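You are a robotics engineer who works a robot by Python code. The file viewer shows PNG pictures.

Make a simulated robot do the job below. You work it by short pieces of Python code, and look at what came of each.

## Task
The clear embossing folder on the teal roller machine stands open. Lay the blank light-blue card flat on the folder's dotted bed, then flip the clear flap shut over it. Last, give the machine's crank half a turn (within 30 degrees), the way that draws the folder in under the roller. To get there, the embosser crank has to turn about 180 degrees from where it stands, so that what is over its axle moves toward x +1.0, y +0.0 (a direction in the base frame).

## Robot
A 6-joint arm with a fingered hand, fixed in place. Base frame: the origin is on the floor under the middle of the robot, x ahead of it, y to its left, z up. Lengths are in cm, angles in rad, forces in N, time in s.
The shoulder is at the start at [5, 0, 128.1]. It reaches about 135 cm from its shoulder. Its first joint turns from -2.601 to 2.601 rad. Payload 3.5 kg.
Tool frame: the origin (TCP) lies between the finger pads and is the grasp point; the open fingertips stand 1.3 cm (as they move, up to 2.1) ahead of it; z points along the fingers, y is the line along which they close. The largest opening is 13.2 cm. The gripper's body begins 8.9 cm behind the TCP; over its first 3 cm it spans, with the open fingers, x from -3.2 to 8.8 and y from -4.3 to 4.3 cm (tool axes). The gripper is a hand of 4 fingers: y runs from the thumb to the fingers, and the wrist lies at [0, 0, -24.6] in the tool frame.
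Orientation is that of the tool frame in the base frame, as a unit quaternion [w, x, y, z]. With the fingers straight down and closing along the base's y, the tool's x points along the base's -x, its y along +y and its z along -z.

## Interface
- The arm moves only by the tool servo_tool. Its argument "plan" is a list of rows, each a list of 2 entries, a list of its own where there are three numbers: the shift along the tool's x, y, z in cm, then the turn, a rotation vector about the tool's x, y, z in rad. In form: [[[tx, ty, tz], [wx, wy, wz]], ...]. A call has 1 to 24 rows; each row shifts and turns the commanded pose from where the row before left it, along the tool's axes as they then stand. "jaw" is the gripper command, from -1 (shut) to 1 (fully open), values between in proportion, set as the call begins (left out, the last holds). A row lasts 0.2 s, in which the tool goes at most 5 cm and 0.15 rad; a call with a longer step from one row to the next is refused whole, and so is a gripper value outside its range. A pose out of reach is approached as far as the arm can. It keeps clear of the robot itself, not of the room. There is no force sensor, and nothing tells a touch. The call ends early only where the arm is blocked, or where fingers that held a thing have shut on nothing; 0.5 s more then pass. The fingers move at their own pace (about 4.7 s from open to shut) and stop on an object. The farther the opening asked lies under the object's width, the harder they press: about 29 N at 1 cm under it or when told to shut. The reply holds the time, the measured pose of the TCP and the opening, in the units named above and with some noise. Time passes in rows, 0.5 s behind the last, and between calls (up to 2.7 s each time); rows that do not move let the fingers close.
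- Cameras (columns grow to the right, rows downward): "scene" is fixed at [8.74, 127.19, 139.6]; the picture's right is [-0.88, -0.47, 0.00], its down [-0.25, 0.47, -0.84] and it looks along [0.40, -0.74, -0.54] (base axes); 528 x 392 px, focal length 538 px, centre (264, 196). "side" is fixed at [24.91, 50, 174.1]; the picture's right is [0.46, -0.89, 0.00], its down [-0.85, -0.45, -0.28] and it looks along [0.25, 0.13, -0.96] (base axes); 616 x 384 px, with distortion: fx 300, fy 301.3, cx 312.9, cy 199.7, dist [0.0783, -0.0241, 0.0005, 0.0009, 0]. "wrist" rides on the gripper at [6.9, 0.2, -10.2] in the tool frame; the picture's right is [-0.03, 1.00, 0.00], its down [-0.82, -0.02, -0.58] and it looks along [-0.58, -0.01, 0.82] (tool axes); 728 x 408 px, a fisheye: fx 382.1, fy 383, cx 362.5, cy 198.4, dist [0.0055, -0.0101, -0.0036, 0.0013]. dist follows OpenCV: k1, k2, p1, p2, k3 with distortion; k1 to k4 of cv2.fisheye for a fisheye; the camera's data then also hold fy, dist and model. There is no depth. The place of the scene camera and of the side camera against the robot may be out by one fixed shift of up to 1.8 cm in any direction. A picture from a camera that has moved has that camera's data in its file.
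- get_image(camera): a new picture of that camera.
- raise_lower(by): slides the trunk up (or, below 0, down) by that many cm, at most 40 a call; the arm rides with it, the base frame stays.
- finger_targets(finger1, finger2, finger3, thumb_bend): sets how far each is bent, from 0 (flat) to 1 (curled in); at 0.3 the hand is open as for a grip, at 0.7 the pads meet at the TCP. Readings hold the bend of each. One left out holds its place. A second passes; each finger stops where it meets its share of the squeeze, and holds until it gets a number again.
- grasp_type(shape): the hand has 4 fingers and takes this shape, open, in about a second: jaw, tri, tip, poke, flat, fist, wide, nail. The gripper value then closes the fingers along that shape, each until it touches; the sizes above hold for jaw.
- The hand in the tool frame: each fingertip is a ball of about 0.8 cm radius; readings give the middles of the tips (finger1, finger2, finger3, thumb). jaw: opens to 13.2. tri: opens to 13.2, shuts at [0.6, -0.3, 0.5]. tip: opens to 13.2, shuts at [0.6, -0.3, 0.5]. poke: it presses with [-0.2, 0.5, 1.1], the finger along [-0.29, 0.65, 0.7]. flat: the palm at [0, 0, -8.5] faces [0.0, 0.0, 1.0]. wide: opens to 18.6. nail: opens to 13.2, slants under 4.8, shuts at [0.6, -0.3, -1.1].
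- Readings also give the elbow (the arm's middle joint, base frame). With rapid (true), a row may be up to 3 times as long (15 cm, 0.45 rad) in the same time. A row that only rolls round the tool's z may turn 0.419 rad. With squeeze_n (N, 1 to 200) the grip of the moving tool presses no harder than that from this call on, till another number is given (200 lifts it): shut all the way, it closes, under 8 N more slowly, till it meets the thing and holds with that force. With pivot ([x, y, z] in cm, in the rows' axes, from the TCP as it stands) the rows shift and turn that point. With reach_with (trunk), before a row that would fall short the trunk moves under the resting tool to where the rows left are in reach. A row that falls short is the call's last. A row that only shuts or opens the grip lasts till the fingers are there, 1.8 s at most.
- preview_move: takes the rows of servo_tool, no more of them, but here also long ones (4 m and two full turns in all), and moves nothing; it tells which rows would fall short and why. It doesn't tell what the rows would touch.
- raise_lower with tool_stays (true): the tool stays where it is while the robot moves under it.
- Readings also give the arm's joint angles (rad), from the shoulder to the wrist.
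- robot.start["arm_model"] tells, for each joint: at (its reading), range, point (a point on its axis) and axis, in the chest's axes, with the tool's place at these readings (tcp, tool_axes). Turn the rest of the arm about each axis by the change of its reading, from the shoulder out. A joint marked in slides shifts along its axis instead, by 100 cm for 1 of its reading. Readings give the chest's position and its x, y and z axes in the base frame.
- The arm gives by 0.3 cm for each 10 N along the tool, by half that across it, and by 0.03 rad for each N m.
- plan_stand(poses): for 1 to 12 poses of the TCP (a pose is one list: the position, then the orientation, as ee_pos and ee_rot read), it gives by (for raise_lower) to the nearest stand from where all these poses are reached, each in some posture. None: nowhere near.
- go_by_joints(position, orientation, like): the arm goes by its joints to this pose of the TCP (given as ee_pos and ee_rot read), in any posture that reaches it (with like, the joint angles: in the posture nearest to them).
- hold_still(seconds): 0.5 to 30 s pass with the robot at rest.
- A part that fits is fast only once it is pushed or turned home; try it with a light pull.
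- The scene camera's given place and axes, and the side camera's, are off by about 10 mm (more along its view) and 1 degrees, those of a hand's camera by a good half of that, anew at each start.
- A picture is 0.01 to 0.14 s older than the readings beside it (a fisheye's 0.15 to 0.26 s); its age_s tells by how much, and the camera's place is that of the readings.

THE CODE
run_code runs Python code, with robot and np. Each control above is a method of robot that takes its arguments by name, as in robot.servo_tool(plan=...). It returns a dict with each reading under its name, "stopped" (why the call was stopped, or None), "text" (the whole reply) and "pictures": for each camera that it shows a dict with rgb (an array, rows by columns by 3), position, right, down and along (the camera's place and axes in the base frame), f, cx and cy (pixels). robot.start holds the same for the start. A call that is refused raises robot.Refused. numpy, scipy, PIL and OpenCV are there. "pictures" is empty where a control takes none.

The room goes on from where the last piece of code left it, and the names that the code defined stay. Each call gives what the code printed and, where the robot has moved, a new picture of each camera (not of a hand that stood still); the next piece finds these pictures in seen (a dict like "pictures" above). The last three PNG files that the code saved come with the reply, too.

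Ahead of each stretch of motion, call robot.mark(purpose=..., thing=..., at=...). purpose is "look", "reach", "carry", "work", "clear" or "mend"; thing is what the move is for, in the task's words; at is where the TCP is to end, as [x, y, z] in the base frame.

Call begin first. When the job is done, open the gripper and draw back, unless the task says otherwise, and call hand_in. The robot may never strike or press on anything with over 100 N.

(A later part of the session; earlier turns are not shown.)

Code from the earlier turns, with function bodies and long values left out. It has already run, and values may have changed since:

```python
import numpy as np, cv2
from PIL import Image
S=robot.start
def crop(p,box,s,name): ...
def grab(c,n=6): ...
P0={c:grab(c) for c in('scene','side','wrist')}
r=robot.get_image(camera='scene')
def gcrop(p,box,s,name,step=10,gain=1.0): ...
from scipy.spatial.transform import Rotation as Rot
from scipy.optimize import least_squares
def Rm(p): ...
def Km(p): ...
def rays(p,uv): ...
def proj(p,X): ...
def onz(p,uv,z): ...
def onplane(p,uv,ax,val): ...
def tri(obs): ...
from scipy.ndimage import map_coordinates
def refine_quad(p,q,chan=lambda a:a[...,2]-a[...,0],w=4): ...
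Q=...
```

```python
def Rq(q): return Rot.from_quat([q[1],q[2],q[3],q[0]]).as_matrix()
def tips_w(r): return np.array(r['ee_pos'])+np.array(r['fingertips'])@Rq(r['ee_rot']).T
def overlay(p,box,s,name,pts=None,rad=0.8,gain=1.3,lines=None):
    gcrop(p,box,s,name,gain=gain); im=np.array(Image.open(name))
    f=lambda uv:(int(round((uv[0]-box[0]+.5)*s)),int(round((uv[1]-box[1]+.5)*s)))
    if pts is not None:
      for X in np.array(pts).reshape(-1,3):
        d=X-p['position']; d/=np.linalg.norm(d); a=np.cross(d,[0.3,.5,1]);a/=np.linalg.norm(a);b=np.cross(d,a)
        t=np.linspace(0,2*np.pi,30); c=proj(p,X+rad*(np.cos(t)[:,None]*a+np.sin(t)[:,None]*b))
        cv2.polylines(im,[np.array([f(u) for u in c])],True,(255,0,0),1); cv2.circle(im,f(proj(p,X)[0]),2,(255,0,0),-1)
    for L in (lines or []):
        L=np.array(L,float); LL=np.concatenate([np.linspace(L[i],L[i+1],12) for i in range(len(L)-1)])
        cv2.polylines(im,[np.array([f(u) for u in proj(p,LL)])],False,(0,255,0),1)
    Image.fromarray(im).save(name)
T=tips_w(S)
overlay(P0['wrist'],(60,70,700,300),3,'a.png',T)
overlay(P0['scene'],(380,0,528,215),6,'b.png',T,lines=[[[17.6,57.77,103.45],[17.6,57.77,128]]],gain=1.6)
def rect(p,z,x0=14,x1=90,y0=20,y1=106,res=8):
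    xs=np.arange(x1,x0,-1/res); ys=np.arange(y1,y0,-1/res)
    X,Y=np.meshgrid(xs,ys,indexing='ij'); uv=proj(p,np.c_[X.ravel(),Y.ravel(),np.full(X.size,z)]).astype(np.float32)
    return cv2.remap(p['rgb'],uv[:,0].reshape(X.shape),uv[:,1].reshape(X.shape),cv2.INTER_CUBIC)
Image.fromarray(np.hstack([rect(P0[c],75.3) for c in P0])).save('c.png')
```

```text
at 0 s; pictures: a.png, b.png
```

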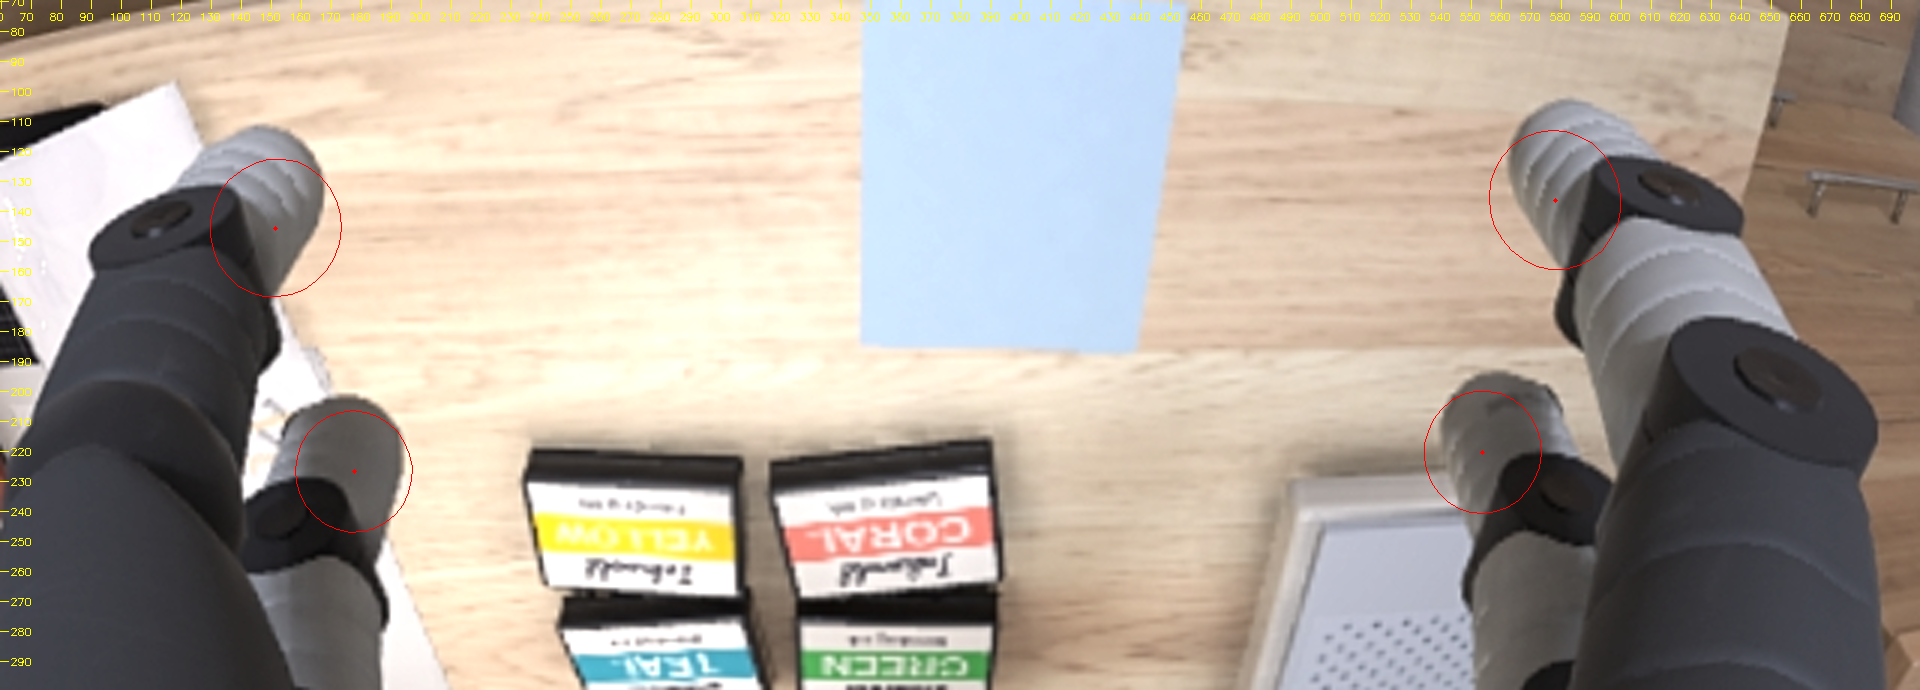

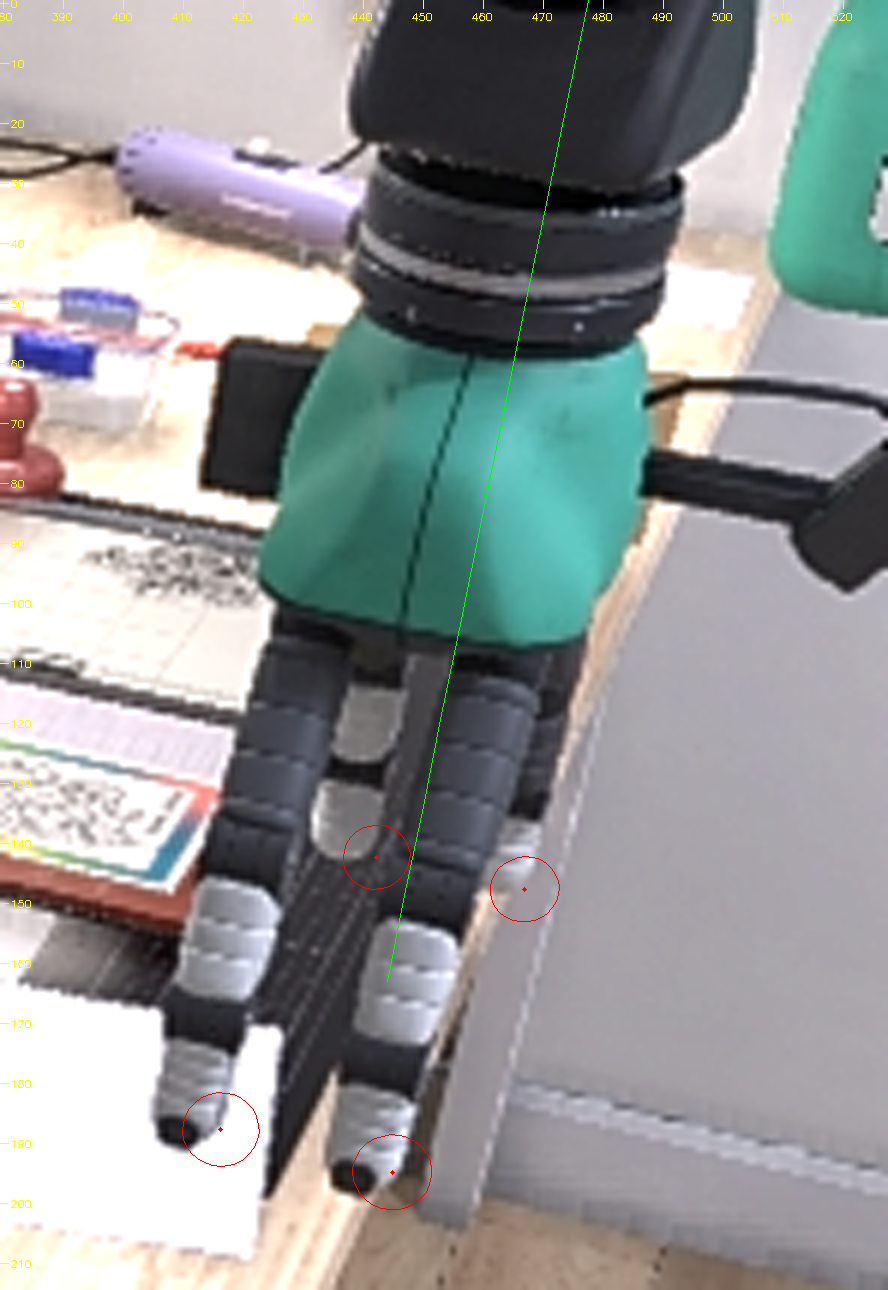

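View /workdir/runs/start0/c.png

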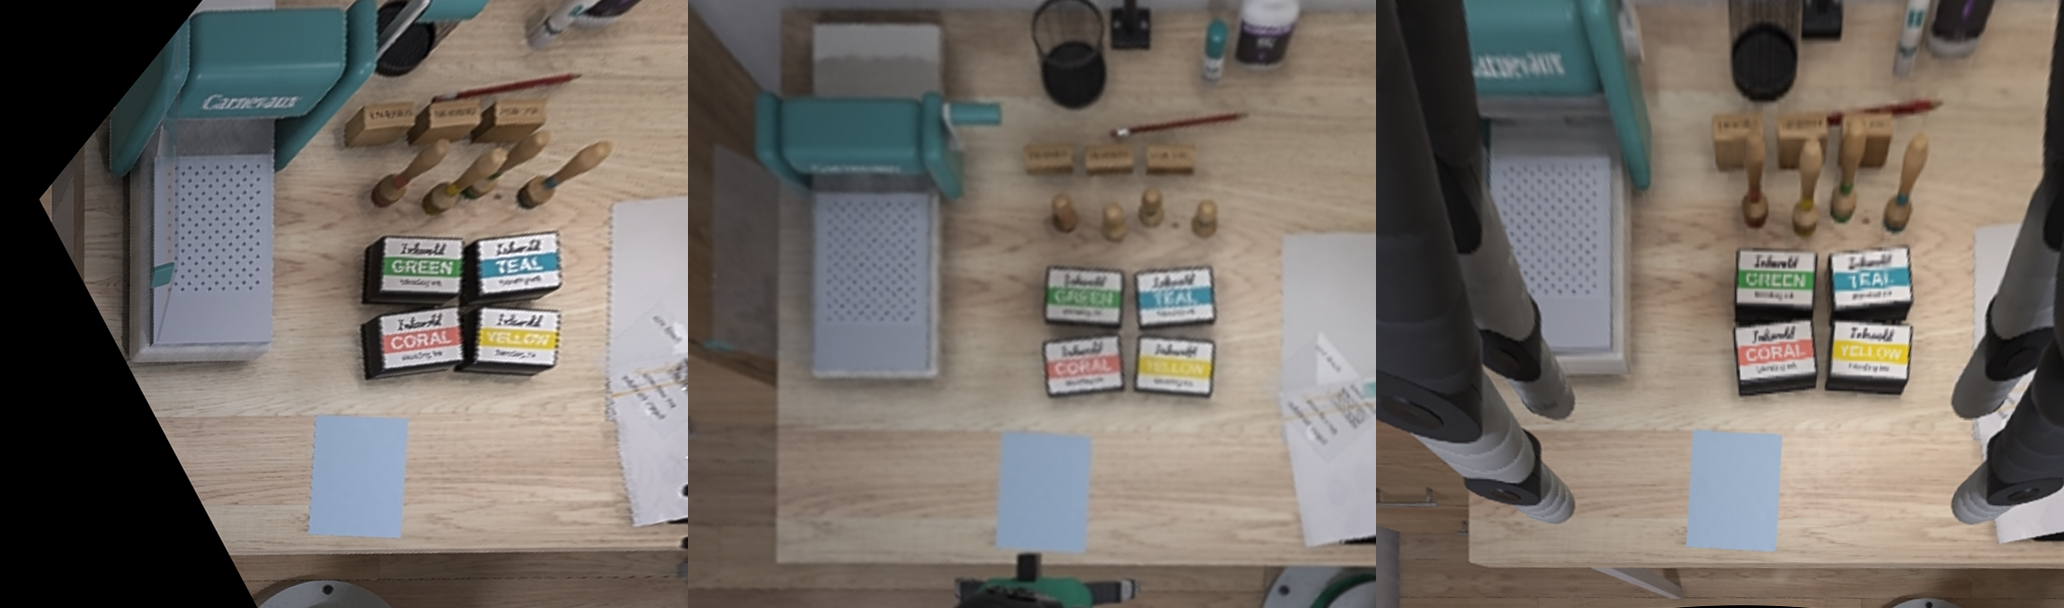

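```python
def patch(p,cx,cy,z,h,res=10):
    g=np.arange(-h,h+1e-6,1/res); X,Y=np.meshgrid(cx+g,cy+g,indexing='ij')
    uv=proj(p,np.c_[X.ravel(),Y.ravel(),np.full(X.size,z)]).astype(np.float32)
    return cv2.remap(p['rgb'].astype(np.float32),uv[:,0].reshape(X.shape),uv[:,1].reshape(X.shape),cv2.INTER_CUBIC)
def match(pa,pb,cx,cy,z,h,sr=3.5,res=10):
    f=lambda a:cv2.GaussianBlur(a.mean(2),(0,0),2)-cv2.GaussianBlur(a.mean(2),(0,0),12)
    A=f(patch(pa,cx,cy,z,h+sr));B=f(patch(pb,cx,cy,z,h+sr)); k=int(sr*res);A=A[k:-k,k:-k]
    m=cv2.matchTemplate(B,A,cv2.TM_CCOEFF_NORMED); i,j=np.unravel_index(m.argmax(),m.shape)
    return proj(pb,[cx+(i-k)/res,cy+(j-k)/res,z])[0],m.max(),((i-k)/res,(j-k)/res)
OBS={}
for i in range(4): OBS['card%d'%i]={c:Q[c][i] for c in Q}
for n,(x,y,z,h) in dict(green=(52.3,56.4,77,2.8),teal=(52.3,45.2,77,2.8),coral=(43.8,56.4,77,2.8),yellow=(43.8,45.2,77,2.8),t1=(53,68,75.3,3.5),t2=(54,37,75.3,3),t3=(34,45,75.3,4),t4=(36,74,75.3,4),t5=(25,47,75.3,3.5),t6=(60.5,31.5,75.3,1.5),t7=(62,42.7,75.3,.8)).items():
    o={'side':proj(P0['side'],[x,y,z])[0]}
    for c in('scene','wrist'):
        uv,s,d=match(P0['side'],P0[c],x,y,z,h,sr=4.5); print(n,c,round(s,2),d)
        if s>.72:o[c]=uv
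    OBS[n]=o
OBS['bedNR']=dict(scene=(215.9,305.6),side=(271.3,199.2),wrist=(501.2,246.6))
OBS['bedNL']=dict(scene=(164.1,368.1),side=(235.3,181.3))
OBS['bedFL']=dict(scene=(50.9,313.8),side=(267.5,130.7))
OBS['bedFR']=dict(scene=(110.2,262.4),side=(301.5,148.0),wrist=(472.4,340.5))
OBS['dotFR']=dict(scene=(109.6,270.8),side=(295.4,148.6),wrist=(483.8,335.8))
OBS['dotNR']=dict(scene=(174.1,297.4),side=(276.3,180.1),wrist=(502.4,282.1))
OBS['dotNR2']=dict(scene=(174.6,301.6),side=(273.5,180.9),wrist=(508.6,278.4))
OBS['dotNL']=dict(scene=(136.8,342.4),side=(249.6,168.7))
gcrop(P0['scene'],(60,80,240,250),7,'a.png',gain=1.3)
gcrop(P0['side'],(305,100,465,215),9,'b.png',gain=1.4)
gcrop(P0['side'],(200,260,330,384),9,'c.png',gain=1.8)
```

```text
green scene 0.81 (np.float64(3.0), np.float64(-1.2))
green wrist 0.92 (np.float64(0.7), np.float64(-0.3))
teal scene 0.84 (np.float64(3.3), np.float64(-1.9))
teal wrist 0.93 (np.float64(0.8), np.float64(-0.5))
coral scene 0.86 (np.float64(2.6), np.float64(-1.2))
coral wrist 0.9 (np.float64(0.5), np.float64(-0.3))
yellow scene 0.8 (np.float64(2.9), np.float64(-1.7))
yellow wrist 0.89 (np.float64(0.6), np.float64(-0.5))
t1 scene 0.86 (np.float64(2.6), np.float64(-0.4))
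t1 wrist 0.96 (np.float64(0.2), np.float64(-0.2))
t2 scene 0.43 (np.float64(-4.5), np.float64(-3.6))
t2 wrist 0.49 (np.float64(0.6), np.float64(-0.8))
t3 scene 0.95 (np.float64(2.4), np.float64(-0.9))
t3 wrist 0.96 (np.float64(0.3), np.float64(-0.3))
t4 scene 0.93 (np.float64(1.8), np.float64(0.1))
t4 wrist 0.98 (np.float64(0.1), np.float64(-0.3))
t5 scene 0.93 (np.float64(2.2), np.float64(-0.7))
t5 wrist 0.97 (np.float64(0.2), np.float64(-0.3))
t6 scene 0.84 (np.float64(3.9), np.float64(-2.3))
t6 wrist 0.92 (np.float64(0.9), np.float64(-0.6))
t7 scene 0.97 (np.float64(3.4), np.float64(-1.6))
t7 wrist 0.93 (np.float64(4.5), np.float64(-2.4))
at 0 s; pictures: a.png, b.png, c.png
```

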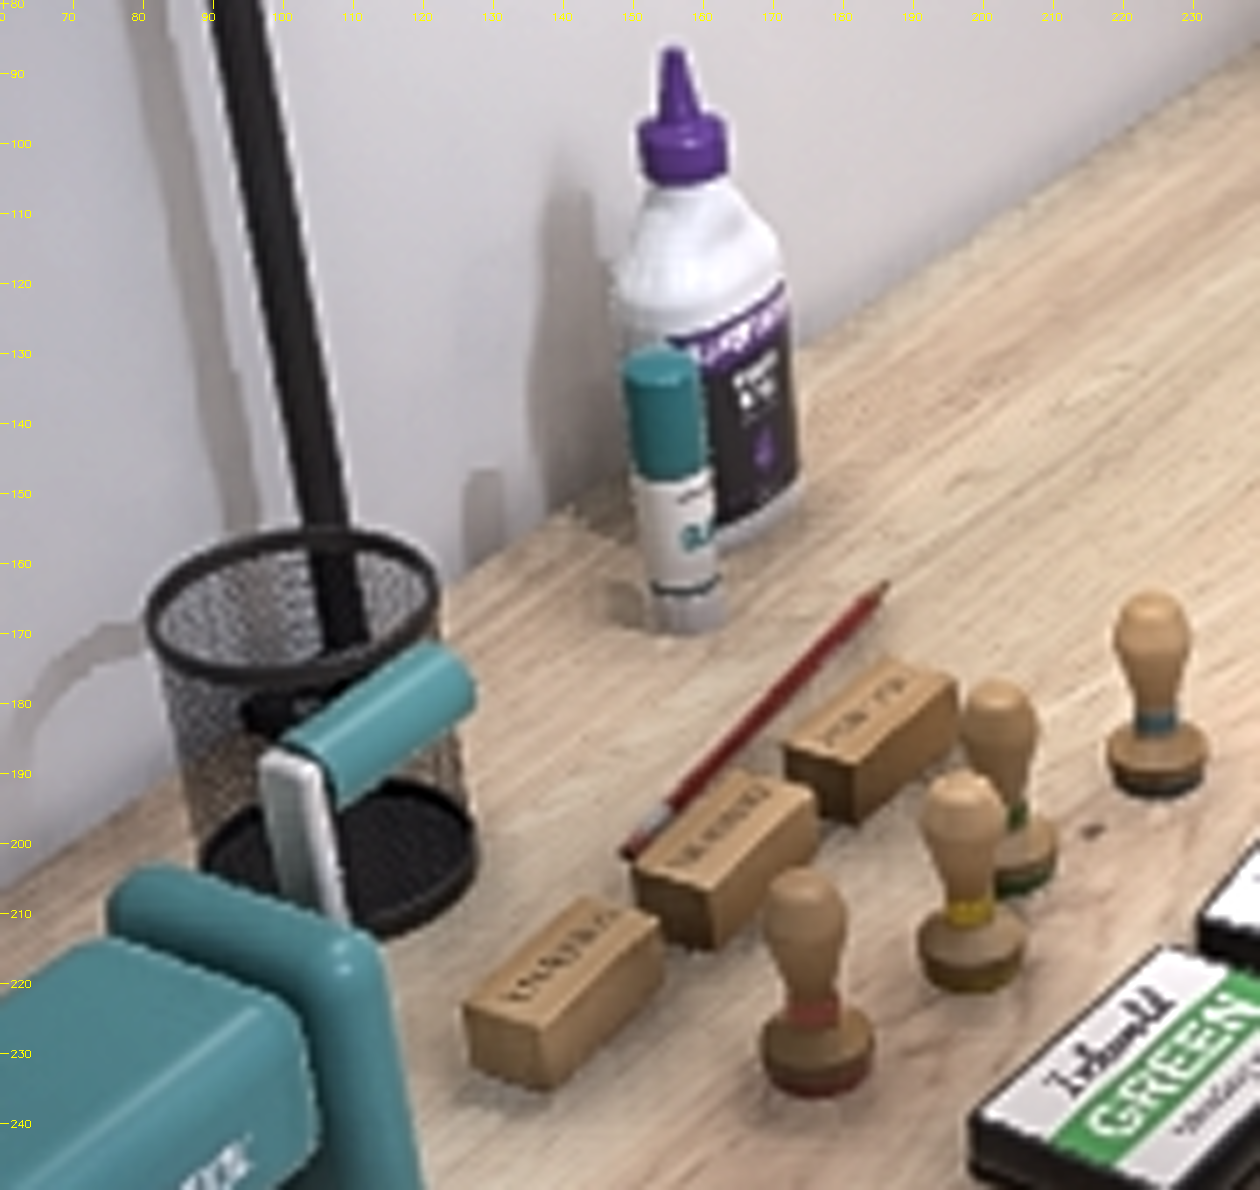

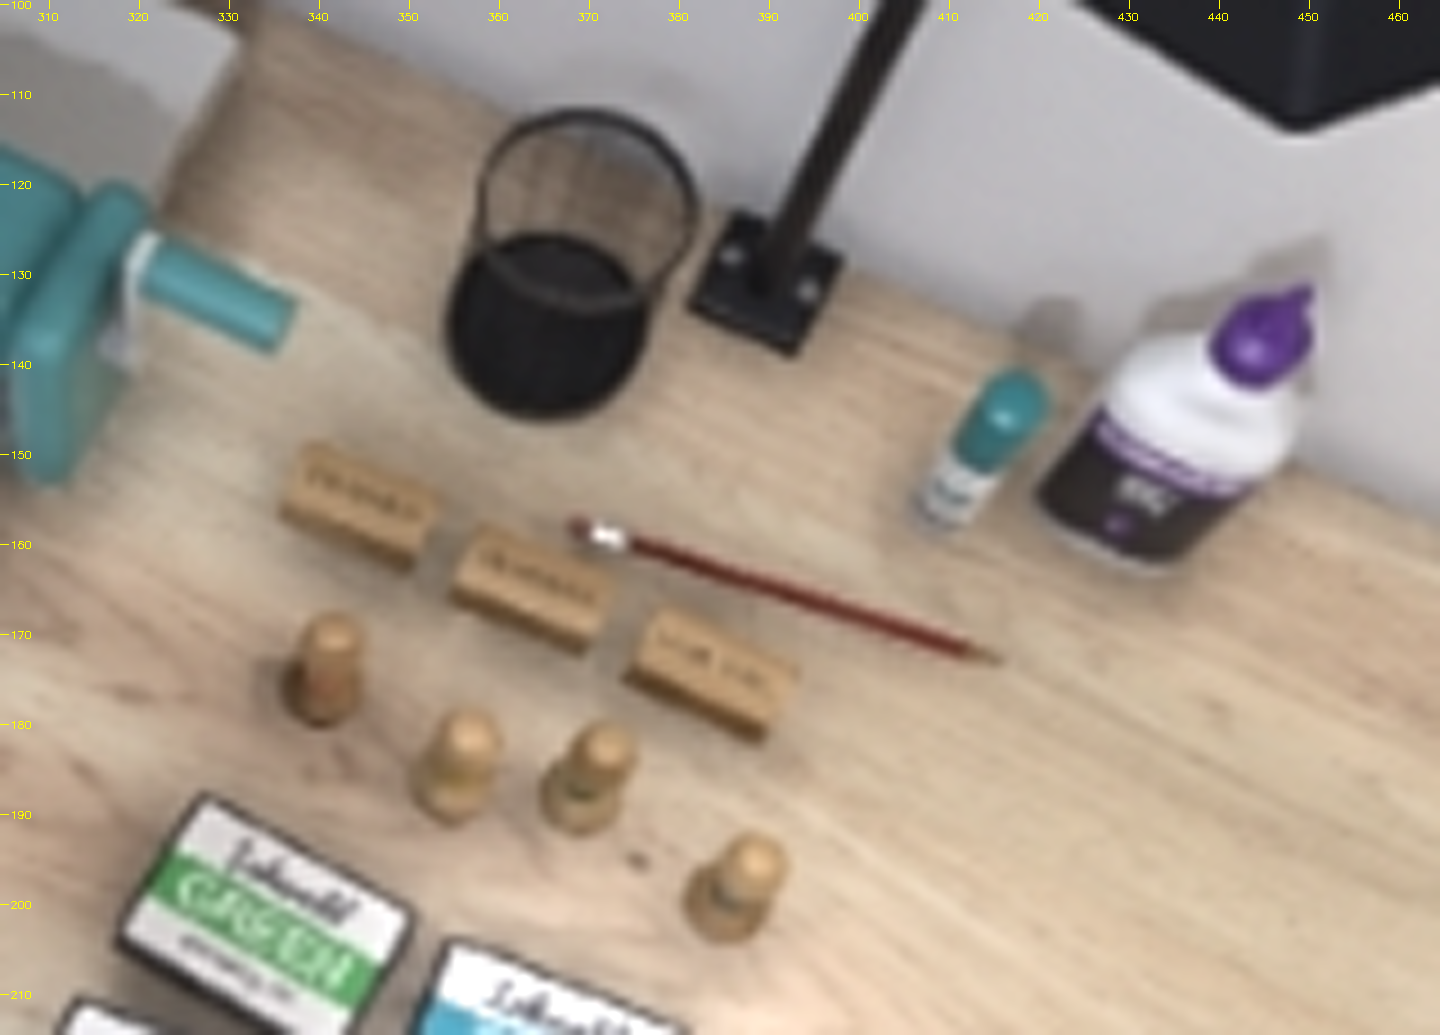

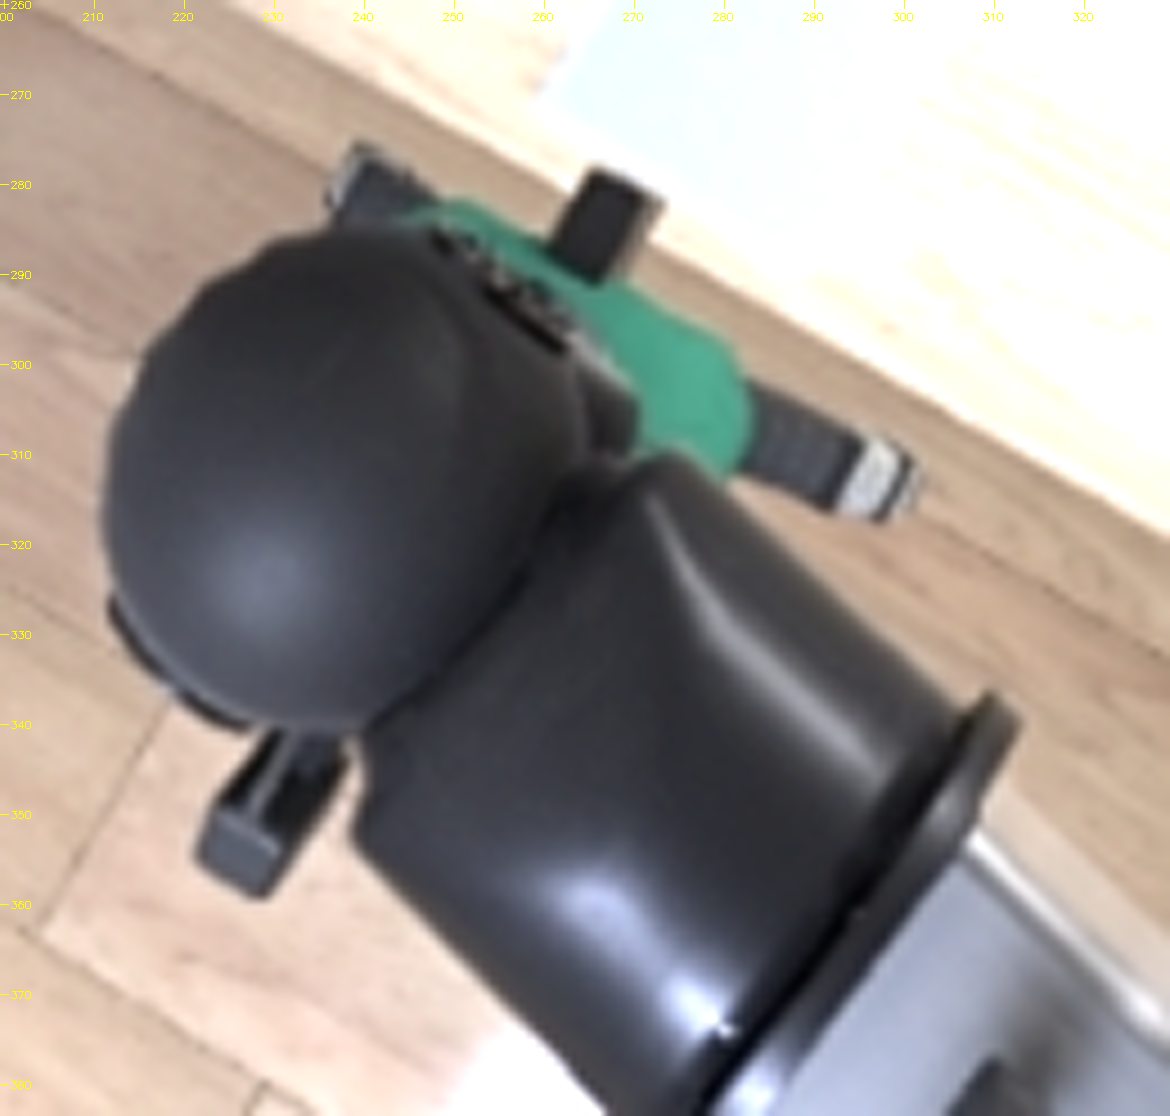

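```python
OBS.pop('t2'); OBS['t7']=dict(scene=(215.5,198.1),side=(375.3,194.9))
OBS['glue']=dict(scene=(155.6,86.6),side=(449.3,131.8))
OBS['stick']=dict(scene=(153.8,132.1),side=(417.6,143.7))
OBS['pencil']=dict(scene=(186.6,162.4),side=(415.8,172.9),wrist=(258,361))
OBS['cup']=dict(scene=(101.4,165.9),side=(369.8,122.8))
OBS['hOut']=dict(scene=(123.4,176.1),side=(336.2,135.9))
OBS['hIn']=dict(scene=(104.1,189.8),side=(321.2,129.1))
OBS['flaptab']=dict(scene=(123.5,342.4),side=(210.7,159.3))
OBS['bolt']=dict(scene=(409,343.7),side=(354.7,347),wrist=(166.2,21.7))
OBS['tcorner']=dict(side=(184.8,237),wrist=(655.7,75.2))
def adj(p,v):
    q=dict(p); M=Rm(p); q['position']=p['position']+v[:3]@M
    M2=Rot.from_rotvec(v[3:]).as_matrix()@M; q['right'],q['down'],q['along']=M2; return q
VIEWS={c:(c,P0[c]) for c in P0}
KNOWN=[('scene',T[0],(440.8,192.3),1),('scene',T[1],(410.8,184.8),1),('scene',T[2],(437.3,137),1),('scene',T[3],(463.3,142.5),1.5),
 ('wrist',T[0],(583.5,123.8),4),('wrist',T[1],(559.5,212.8),4),('wrist',T[2],(174.5,221.2),4),('wrist',T[3],(146.8,132.8),4)]
CN=['scene','side','wrist']
def BA(verbose=True):
    global CV,XW,ZT
    names=list(OBS); X0=np.array([tri([(VIEWS[c][1],uv) for c,uv in OBS[n].items()])[0] for n in names])
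    def res(v,det=False):
        cv={c:v[6*i:6*i+6] for i,c in enumerate(CN)}; zt=v[18]; X=v[19:].reshape(-1,3)
        V={k:adj(p,cv[c]) for k,(c,p) in VIEWS.items()}; r=[]
        for c in CN:
            s=[.4,.4,.5,.008,.008,.008] if c=='wrist' else [1.3,1.3,1.8,.015,.015,.015]
            r+=list(cv[c]/s)
        for n,x in zip(names,X):
            e=[proj(V[c],x)[0]-np.array(uv) for c,uv in OBS[n].items()]
            r+=list(np.ravel(e)/.5)
            if det: print(n,x,np.ravel(e).round(1))
            if n[0]=='t' or n.startswith('card'): r.append((x[2]-zt)/.05)
        for c,x,uv,s in KNOWN:
            e=proj(V[c],x)[0]-np.array(uv); r+=list(e/s)
            if det: print(c,e)
        return np.array(r)
    o=least_squares(res,np.r_[np.zeros(18),75.3,X0.ravel()],loss='soft_l1',f_scale=2,x_scale='jac')
    if verbose: res(o.x,True)
    cov=np.linalg.inv(o.jac.T@o.jac)
    CV={c:o.x[6*i:6*i+6] for i,c in enumerate(CN)}; ZT=o.x[18]; XW=dict(zip(names,o.x[19:].reshape(-1,3)))
    print({c:(v[:3],np.degrees(v[3:])) for c,v in CV.items()},'ZT',ZT,np.sqrt(np.diag(cov))[18:22])
BA()
C0={c:adj(P0[c],CV[c]) for c in P0}
print('edge',onz(C0['scene'],[[1240/3,790/3],[1080/3,1150/3]],ZT),onz(C0['wrist'],[[350,52.5],[500,56]],ZT))
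```

```text
card0 [21.42 56.29 74.9 ] [-0.   0.1  0.2  0.   0.  -0. ]
card1 [22.06 67.58 74.89] [-0.3 -0.1 -0.2  0.3 -0.  -0.1]
card2 [36.7  66.79 74.88] [ 0.1 -0.3 -0.1 -0.1  0.1 -0. ]
card3 [36.07 55.55 74.89] [ 0.2  0.  -0.  -0.2 -0.   0.1]
green [53.   56.37 76.82] [ 0.1 -0.   0.1  0.1  0.   0.1]
teal [53.97 44.58 75.  ] [ 1.7 -0.5 -2.8  5.1 -0.5 -4.6]
coral [44.34 56.35 76.93] [ 0.   0.1  0.1  0.2 -0.   0.2]
yellow [44.44 45.06 76.84] [0.2 0.  0.3 0.4 0.  0.3]
t1 [53.65 68.11 74.88] [-0.1  0.2  0.1  0.1  0.   0.4]
t3 [34.61 44.95 74.88] [-0.2 -0.2  0.3 -0.  -0.   0.2]
t4 [36.51 74.09 74.87] [-0.1  0.  -0.1 -0.6  0.2 -0.2]
t5 [25.56 46.92 74.89] [-0.  -0.2  0.6  0.2  0.   0.3]
t6 [61.41 31.36 74.88] [-0.5  0.1  0.2  0.  -0.2  0.5]
t7 [62.87 45.2  74.88] [-0.  -0.4 -0.3  0.1]
bedNR [43.8  75.36 78.44] [-0.1 -0.  -0.3  0.2 -0.1  0. ]
bedNL [43.66 89.05 78.61] [-0. -0. -0.  0.]
bedFL [65.08 89.02 78.57] [-0.2 -0.1 -0.   0.5]
bedFR [65.22 75.33 78.47] [ 0.1  0.   0.1 -0.3  0.1 -0.1]
dotFR [63.88 77.06 78.55] [-0.1 -0.3  0.1 -0.1  0.1 -0.4]
dotNR [50.57 77.08 78.57] [-0.1 -0.2  0.3 -0.   0.2 -0.2]
dotNR2 [49.89 77.86 78.6 ] [ 0.  -0.   0.1 -0.2  0.  -0.1]
dotNL [49.87 87.23 78.6 ] [ 0.   0.   0.  -0.1]
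glue [84.79 34.67 92.12] [-0.1 -0.1 -0.   0.2]
stick [81.86 40.59 83.94] [-0.3 -0.2 -0.   0.6]
pencil [76.89 35.82 74.84] [-0.2  0.4 -0.   0.5 -0.1  0.4]
cup [81.74 57.85 84.  ] [-0.  -0.  -0.   0.1]
hOut [69.33 64.87 89.09] [-0.  -0.  -0.   0.1]
hIn [69.14 70.11 89.23] [-0.1 -0.  -0.   0.1]
flaptab [44.05 94.91 89.58] [ 0.1  0.   0.  -0.3]
bolt [20.89  2.11  7.77] [ 0.4 -0.5 37.3 -0.6  1.2 -0.6]
tcorner [20.2 95.  74.9] [-1.2 -0.2 -0.5  0. ]
scene [-0.68 -0.12]
scene [ 0.71 -0.2 ]
scene [0.52 0.76]
scene [-0.74  1.04]
wrist [0.53 1.22]
wrist [ 0.19 -0.46]
wrist [-1.81  0.01]
wrist [-0.7   3.07]
{'scene': (array([-0.14, -1.19,  0.83]), array([ 1.42, -0.76,  0.43])), 'side': (array([-1.  ,  0.49, -0.3 ]), array([-0.55, -0.71,  0.31])), 'wrist': (array([-0.19,  0.37,  0.44]), array([-0.41, -0.55, -0.28]))} ZT 74.89294543106125 [0.36 0.15 0.15 0.36]
edge [[19.49 45.97 74.89]
 [19.43 75.65 74.89]] [[20.13 56.6  74.89]
 [20.23 72.4  74.89]]
at 0 s; pictures: none, as the robot has not moved
```

```python
OBS.pop('teal'); OBS['bolt'].pop('side')
BA(False); C0={c:adj(P0[c],CV[c]) for c in P0}
for n in XW:
    if n[0]!='t' or n=='tcorner': print(n,XW[n])
print('cabinet corner by height',[ (z,onz(C0['side'],[[563/3,425/3],[776/3,108/3]],z)[:,:2].ravel()) for z in (85,90,95,100)])
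print('cab',tri([(C0['side'],(563/3,425/3)),(C0['wrist'],(1380/2,563/2))]))
from scipy.spatial.transform import Slerp
def RT(th,ps=0):
    th,ps=np.radians([th,ps]); z=np.array([np.cos(th)*np.cos(ps),np.cos(th)*np.sin(ps),-np.sin(th)]); x=np.array([np.sin(ps),-np.cos(ps),0]); return np.c_[x,np.cross(z,x),z]
def qof(R): q=Rot.from_matrix(R).as_quat(); return [q[3],q[0],q[1],q[2]]
CMD=[np.array([17.6,57.79,103.43]),Rq(S['ee_rot'])]
def rows_of(poses,start=None):
    p,R=start or CMD; rows=[]
    for p2,R2 in poses:
        rows.append([(R.T@(p2-p)).tolist(),Rot.from_matrix(R.T@R2).as_rotvec().tolist()]); p,R=p2,R2
    return rows
def ease(n): t=np.arange(1,n+1)/n; return .35*t+.65*(t*t*(3-2*t))
def line(p1,R1,n,start=None,pt=np.zeros(3),via=None):
    # moves tool point pt to p1, by a Bezier curve through the control points via
    p0,R0=start or CMD; pt=np.array(pt,float); cp=[p0+R0@pt]+[np.array(v,float) for v in (via or [])]+[np.array(p1,float)]
    sl=Slerp([0,1],Rot.from_matrix([R0,R1])); out=[]
    for s in np.clip(ease(n),0,1):
        c=list(cp)
        while len(c)>1: c=[a*(1-s)+b*s for a,b in zip(c,c[1:])]
        R=sl(s).as_matrix(); out.append((c[0]-R@pt,R))
    return out
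def show(r):
    global LAST; LAST=r
    e=Rot.from_matrix(Rq(r['ee_rot'])@CMD[1].T).as_rotvec()
    print('t',r['time_s'],'stop',r['stopped'],'pos',r['ee_pos'],'err',np.array(r['ee_pos'])-CMD[0],'roterr deg',np.degrees(e),'w',r['grip_width'],'bend',r['bend'],'\n tips',r['fingertips'],'\n q',r['joint angles'])
def go(poses,**k):
    global CMD
    r=robot.servo_tool(plan=rows_of(poses),**k); CMD=list(poses[-1]); show(r); return r
UP=np.array([0,-5.7,1.1])
path=line([25.6,61.73,77.8],RT(50,-3),16,pt=UP,via=[[24,60,92]])
rw=rows_of(path); print(np.max([np.linalg.norm(a) for a,b in rw]),np.max([np.linalg.norm(b) for a,b in rw]),path[-1][0])
print(robot.preview_move(plan=rw)['text'])
for p,R in [path[-1],([18.3,62,75.2],RT(25)),([41,82,78.8],RT(25)),([50,98,89],RT(80)),([76,67.5,83],RT(90))]:
    print(robot.plan_stand(poses=[list(map(float,p))+list(map(float,qof(R)))])['text'])
```

```text
{'scene': (array([-0.06, -1.12,  1.2 ]), array([ 1.33, -0.8 ,  0.28])), 'side': (array([ 0.31, -0.16, -0.16]), array([-0.13, -0.06,  0.19])), 'wrist': (array([-0.11,  0.37,  0.43]), array([-0.33, -0.25, -0.13]))} ZT 74.90901331703974 [0.35 0.15 0.14 0.36]
card0 [21.47 56.14 74.91]
card1 [22.1  67.42 74.91]
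card2 [36.72 66.61 74.9 ]
card3 [36.11 55.39 74.91]
green [52.94 56.21 76.97]
coral [44.33 56.2  77.03]
yellow [44.43 44.92 76.97]
bedNR [43.78 75.16 78.5 ]
bedNL [43.65 88.83 78.74]
bedFL [64.99 88.75 78.73]
bedFR [65.1  75.1  78.59]
dotFR [63.78 76.83 78.66]
dotNR [50.52 76.87 78.65]
dotNR2 [49.85 77.64 78.67]
dotNL [49.84 87.   78.72]
glue [84.39 34.66 92.32]
stick [81.5  40.55 84.18]
pencil [76.53 35.81 75.22]
cup [81.49 57.66 84.18]
hOut [69.28 64.57 89.13]
hIn [69.1  69.8  89.26]
flaptab [44.09 94.64 89.59]
bolt [21.36 -0.6   4.87]
tcorner [20.22 94.71 74.91]
cabinet corner by height [(85, array([ 46.87, 106.91,  93.59, 107.78])), (90, array([ 45.66, 103.71,  89.76, 104.53])), (95, array([ 44.44, 100.51,  85.93, 101.28])), (100, array([43.23, 97.31, 82.09, 98.03]))]
cab (array([ 46.19, 105.79,  87.08]), [array([-0.9,  0.1]), array([-1.4,  0.7])])
2.4280671412673387 0.13542559181320146 [20.53 62.   74.98]
would fall short: row 1, 2, 3, 4, 5, 6, 7, 8, 9, 10, 11, 12, 13, 14, 15, 16 (row 1: the arm can't take that pose from this posture; short by 0.8 cm and 0.035 rad; no clear posture reaches the last pose from here; with reach_with the robot looks for a place from which the rows are in reach)
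fingertips at the last pose, as now bent (base frame): [[15.0, 60.5, 69.8], [15.2, 64.0, 69.8], [26.5, 63.5, 79.3], [26.4, 59.9, 79.3]]
by: None
by: None
by: None
by: None
by: None
at 0 s; pictures: scene, wrist, side
```

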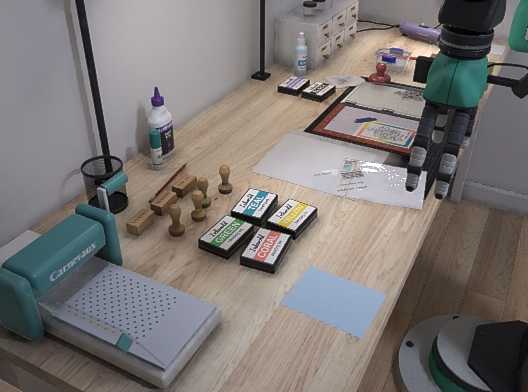

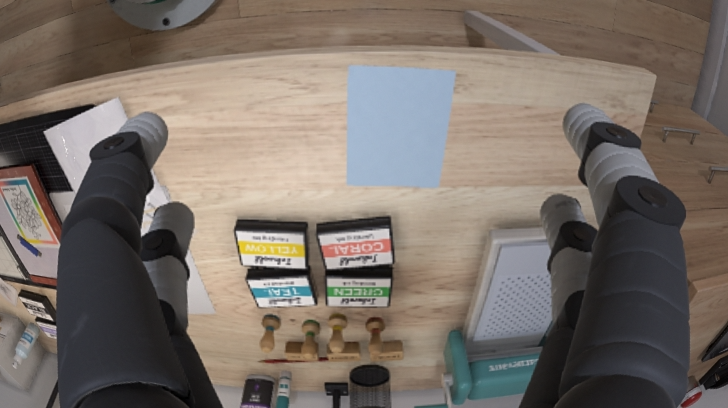

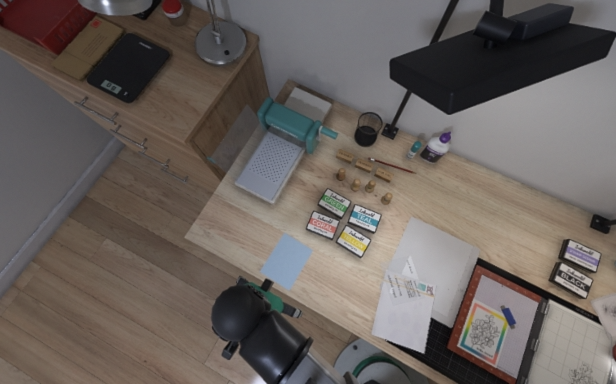

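```python
for nm,pl in dict(zero=[[[0,0,0],[0,0,0]]],d1=[[[0,0,1],[0,0,0]]],d3=[[[0,0,1],[0,0,0]]]*12,d20=[[[0,0,20],[0,0,0]]],x=[[[-3,0,0],[0,0,0]]]*4,y=[[[0,3,0],[0,0,0]]]*4,rz=[[[0,0,0],[0,0,-.13]]]*12,rz2=[[[0,0,0],[0,0,.13]]]*12,ry=[[[0,0,0],[0,-.1,0]]]*8,rx=[[[0,0,0],[.1,0,0]]]*8).items():
    r=robot.preview_move(plan=pl); print(nm,r['text'].split('\n')[0])
print(r)
for p,R in [([17.6,57.8,103.4],CMD[1]),([17.6,57.8,93.4],CMD[1]),([17.6,57.8,83.4],CMD[1]),([17.6,57.8,80],CMD[1]),([17.6,57.8,83.4],RT(90))]:
    print(robot.plan_stand(poses=[list(map(float,p))+list(map(float,qof(R)))]))
```

```text
zero every row is in reach
d1 would fall short: row 1 (row 1: the arm can't take that pose from this posture; short by 1.0 cm and 0.0 rad; no clear posture reaches the last pose from here; with reach_with the robot looks for a place from which the rows are in reach)
d3 would fall short: row 1, 2, 3, 4, 5, 6, 7, 8, 9, 10, 11, 12 (row 1: the arm can't take that pose from this posture; short by 1.0 cm and 0.0 rad; no clear posture reaches the last pose from here; with reach_with the robot looks for a place from which the rows are in reach)
d20 would fall short: row 1 (row 1: the arm can't take that pose from this posture; short by 20.0 cm and 0.0 rad; the last pose is in reach with the trunk moved by -20.0 cm; with reach_with the robot looks for a place from which the rows are in reach)
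x every row is in reach
y every row is in reach
rz every row is in reach
rz2 every row is in reach
ry would fall short: row 2, 3, 4, 5, 6, 7, 8 (row 2: the arm can't take that pose from this posture; short by 0.1 cm and 0.087 rad; no clear posture reaches the last pose from here; with reach_with the robot looks for a place from which the rows are in reach)
rx would fall short: row 2, 3, 4, 5, 6, 7, 8 (row 2: the arm can't take that pose from this posture; short by 0.1 cm and 0.087 rad; no clear posture reaches the last pose from here; with reach_with the robot looks for a place from which the rows are in reach)
{'stopped': None, 'text': "would fall short: row 2, 3, 4, 5, 6, 7, 8 (row 2: the arm can't take that pose from this posture; short by 0.1 cm and 0.087 rad; no clear posture reaches the last pose from here; with reach_with the robot looks for a place from which the rows are in reach)\nfingertips at the last pose, as now bent (base frame): [[15.7, 62.6, 97.8], [19.3, 62.6, 97.8], [19.3, 52.3, 108.4], [15.7, 52.3, 108.4]]", 'would fall short': "row 2, 3, 4, 5, 6, 7, 8 (row 2: the arm can't take that pose from this posture; short by 0.1 cm and 0.087 rad; no clear posture reaches the last pose from here; with reach_with the robot looks for a place from which the rows are in reach)", 'fingertips at the last pose, as now bent (base frame)': [[15.7, 62.6, 97.8], [19.3, 62.6, 97.8], [19.3, 52.3, 108.4], [15.7, 52.3, 108.4]], 'pictures': {}}
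{'stopped': None, 'text': 'by: 0.0', 'by': 0.0, 'pictures': {}}
{'stopped': None, 'text': 'by: -10.0', 'by': -10.0, 'pictures': {}}
{'stopped': None, 'text': 'by: -20.0', 'by': -20.0, 'pictures': {}}
{'stopped': None, 'text': 'by: None', 'by': None, 'pictures': {}}
{'stopped': None, 'text': 'by: -20.0', 'by': -20.0, 'pictures': {}}
at 0 s; pictures: scene, wrist, side
```

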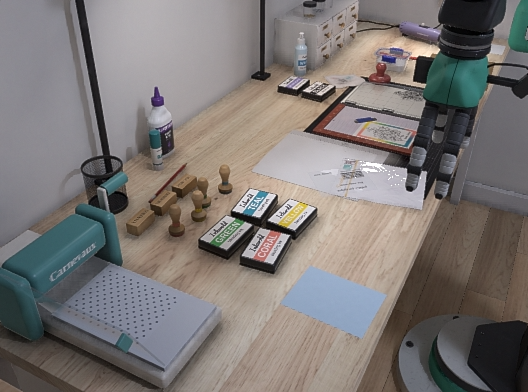

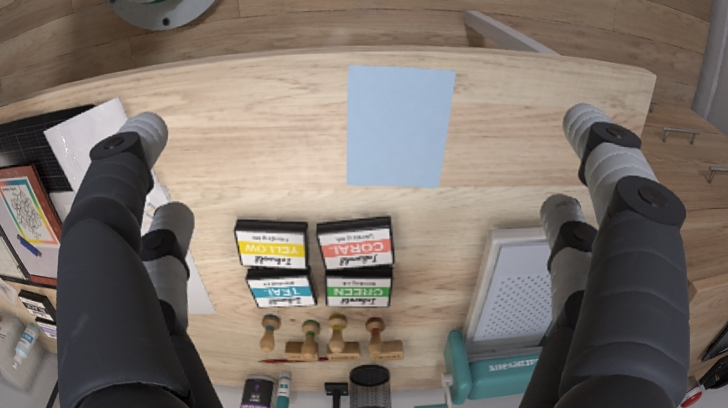

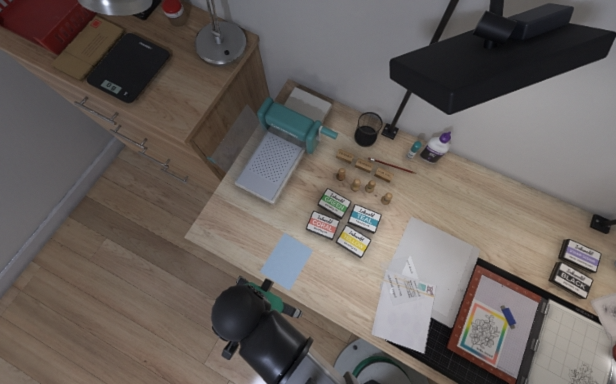

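```python
path=line([25.7,61.6,77.8],RT(50,-3),16,pt=UP,via=[[24,60,92]])
robot.mark(purpose='reach',thing='light-blue card',at=path[-1][0].tolist())
r=go(path,jaw=0.485); print(r['text'])
```

```text
t 0.7 stop None pos [17.62, 57.77, 103.45] err [-3.01 -4.1  28.47] roterr deg [ 31.89  30.26 -83.15] w 10.84 bend [0.38, 0.38, 0.38, 0.37] 
 tips [[1.85, 6.01, 0.49], [-1.82, 5.96, 0.42], [-1.79, -6.02, 0.52], [1.84, -5.76, 0.5]] 
 q [-1.356, 0.0, 0.061, 0.049, 0.0, -1.571, -0.213]
time_s: 0.7
ee_pos: [17.62, 57.77, 103.45]
ee_rot: [0.0, 0.0, 1.0, 0.0]
grip_width: 10.84
shape: jaw
bend: [0.38, 0.38, 0.38, 0.37]
fingertips: [[1.85, 6.01, 0.49], [-1.82, 5.96, 0.42], [-1.79, -6.02, 0.52], [1.84, -5.76, 0.5]]
joint angles: [-1.356, 0.0, 0.061, 0.049, 0.0, -1.571, -0.213]
elbow: [15.35, 48.17, 127.81]
out of reach, approached as far as the arm can: row 1 (row 1: the arm can't take that pose from this posture; short by 0.8 cm and 0.035 rad)
joints allow a turn about the tool's z of: [3.142, -2.793]
trunk travel left (down, up): [-94.6, 2.4]
chest position: [0.05, 0.05, 128.03]
chest axes: [[1.0, 0.0, 0.0], [0.0, 1.0, 0.0], [0.0, 0.0, 1.0]]
at 1 s; pictures: scene, wrist, side
```

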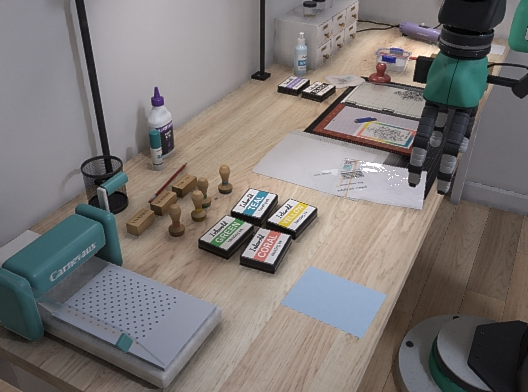

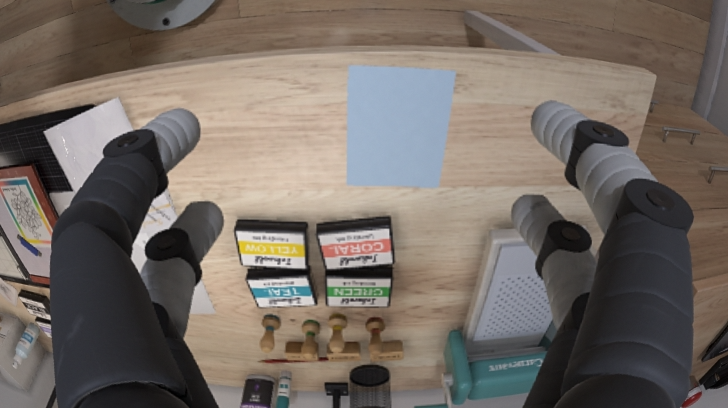

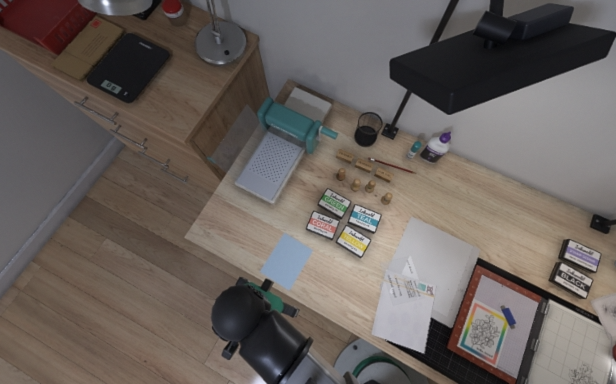

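```python
L=24.62
CMD=[np.array([17.62,57.77,103.45]),Rq(S['ee_rot'])]
def Hw(): return (CMD[0]-L*CMD[1][:,2])[2]
def flat(poses):
    H=Hw(); return [(np.array([p[0],p[1],H+L*R[2,2]]),R) for p,R in poses]
def pv(poses):
    rw=rows_of(poses); t=robot.preview_move(plan=rw)['text']
    print('max step',round(max(np.linalg.norm(a) for a,b in rw),2),round(max(np.linalg.norm(b) for a,b in rw),3),t); return t.startswith('every')
def lift(by,**k):
    r=robot.raise_lower(by=by,**k); CMD[0]=CMD[0]+[0,0,by]; show(r); print(' chest',r['chest position']); return r
UP=np.array([0,-5.7,.5])
path=flat(line([22.8,61.75,0],RT(34,-3),17,pt=UP))
if pv(path):
    robot.mark(purpose='reach',thing='light-blue card',at=(path[-1][0]-[0,0,40]).tolist())
    r=go(path); print(r['text']); print(tips_w(r))
```

```text
max step 1.13 0.136 every row is in reach
fingertips at the last pose, as now bent (base frame): [[16.6, 60.3, 109.6], [16.8, 63.9, 109.6], [22.6, 63.7, 118.2], [22.7, 60.1, 118.7]]
t 4.8 stop None pos [19.12, 62.04, 114.29] err [-0.08  0.1  -0.01] roterr deg [-0.12 -0.21  0.46] w 9.4 bend [0.41, 0.41, 0.41, 0.42] 
 tips [[1.85, 5.69, 0.43], [-1.81, 5.65, 0.54], [-1.79, -5.68, 0.45], [1.78, -5.76, 0.48]] 
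 q [-1.67, 0.0, 0.082, 0.072, -0.977, -1.691, -1.492]
time_s: 4.8
ee_pos: [19.12, 62.04, 114.29]
ee_rot: [0.325, -0.61, 0.637, -0.341]
grip_width: 9.4
shape: jaw
bend: [0.41, 0.41, 0.41, 0.42]
fingertips: [[1.85, 5.69, 0.43], [-1.81, 5.65, 0.54], [-1.79, -5.68, 0.45], [1.78, -5.76, 0.48]]
joint angles: [-1.67, 0.0, 0.082, 0.072, -0.977, -1.691, -1.492]
elbow: [-0.17, 52.76, 128.13]
joints allow a turn about the tool's z of: [4.363, -1.396]
trunk travel left (down, up): [-94.6, 2.4]
chest position: [0.06, 0.06, 127.98]
chest axes: [[1.0, 0.0, -0.0001], [0.0, 1.0, -0.0001], [0.0001, 0.0001, 1.0]]
[[ 16.23  60.31 109.33]
 [ 16.51  63.96 109.29]
 [ 22.73  63.68 118.76]
 [ 22.64  60.11 118.81]]
at 5 s; pictures: scene, wrist, side
```

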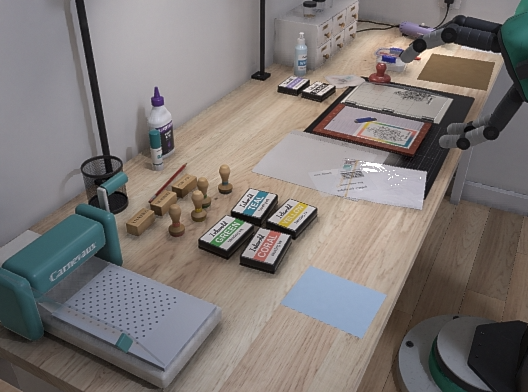

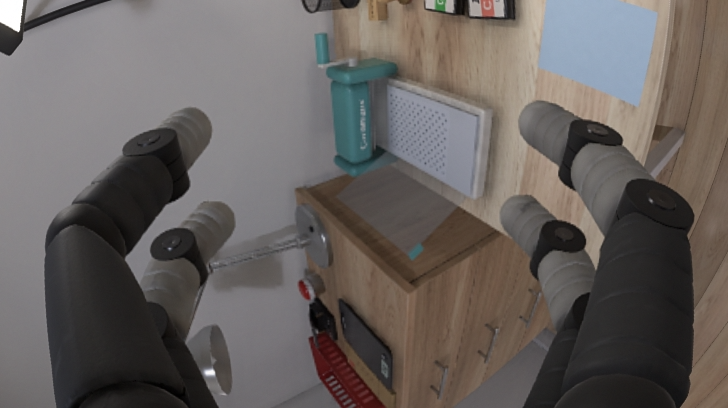

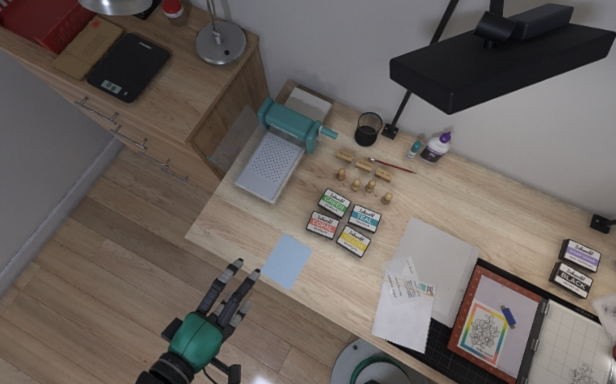

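```python
P1={c:grab(c) for c in CN}; R1=LAST
r=lift(-40); print(tips_w(r))
P2={c:grab(c) for c in CN}; R2=LAST
gcrop(P1['wrist'],(290,10,510,280),5,'a.png',gain=1.5)
overlay(adj(P1['scene'],CV['scene']),(390,0,528,165),7,'b.png',tips_w(R1),gain=1.5)
overlay(adj(P2['scene'],CV['scene']),(320,210,528,392),6,'c.png',tips_w(R2),gain=1.5)
```

```text
t 9.8 stop None pos [19.15, 62.04, 74.41] err [-0.05  0.1   0.11] roterr deg [-0.08 -0.17  0.39] w 9.4 bend [0.41, 0.41, 0.41, 0.42] 
 tips [[1.85, 5.69, 0.43], [-1.81, 5.65, 0.54], [-1.79, -5.68, 0.45], [1.78, -5.76, 0.48]] 
 q [-1.67, 0.0, 0.082, 0.07, -0.976, -1.693, -1.492]
 chest [0.13, -0.06, 87.99]
[[16.26 60.31 69.45]
 [16.54 63.96 69.41]
 [22.76 63.67 78.88]
 [22.67 60.1  78.93]]
at 10 s; pictures: scene, wrist, side, a.png, b.png, c.png
```

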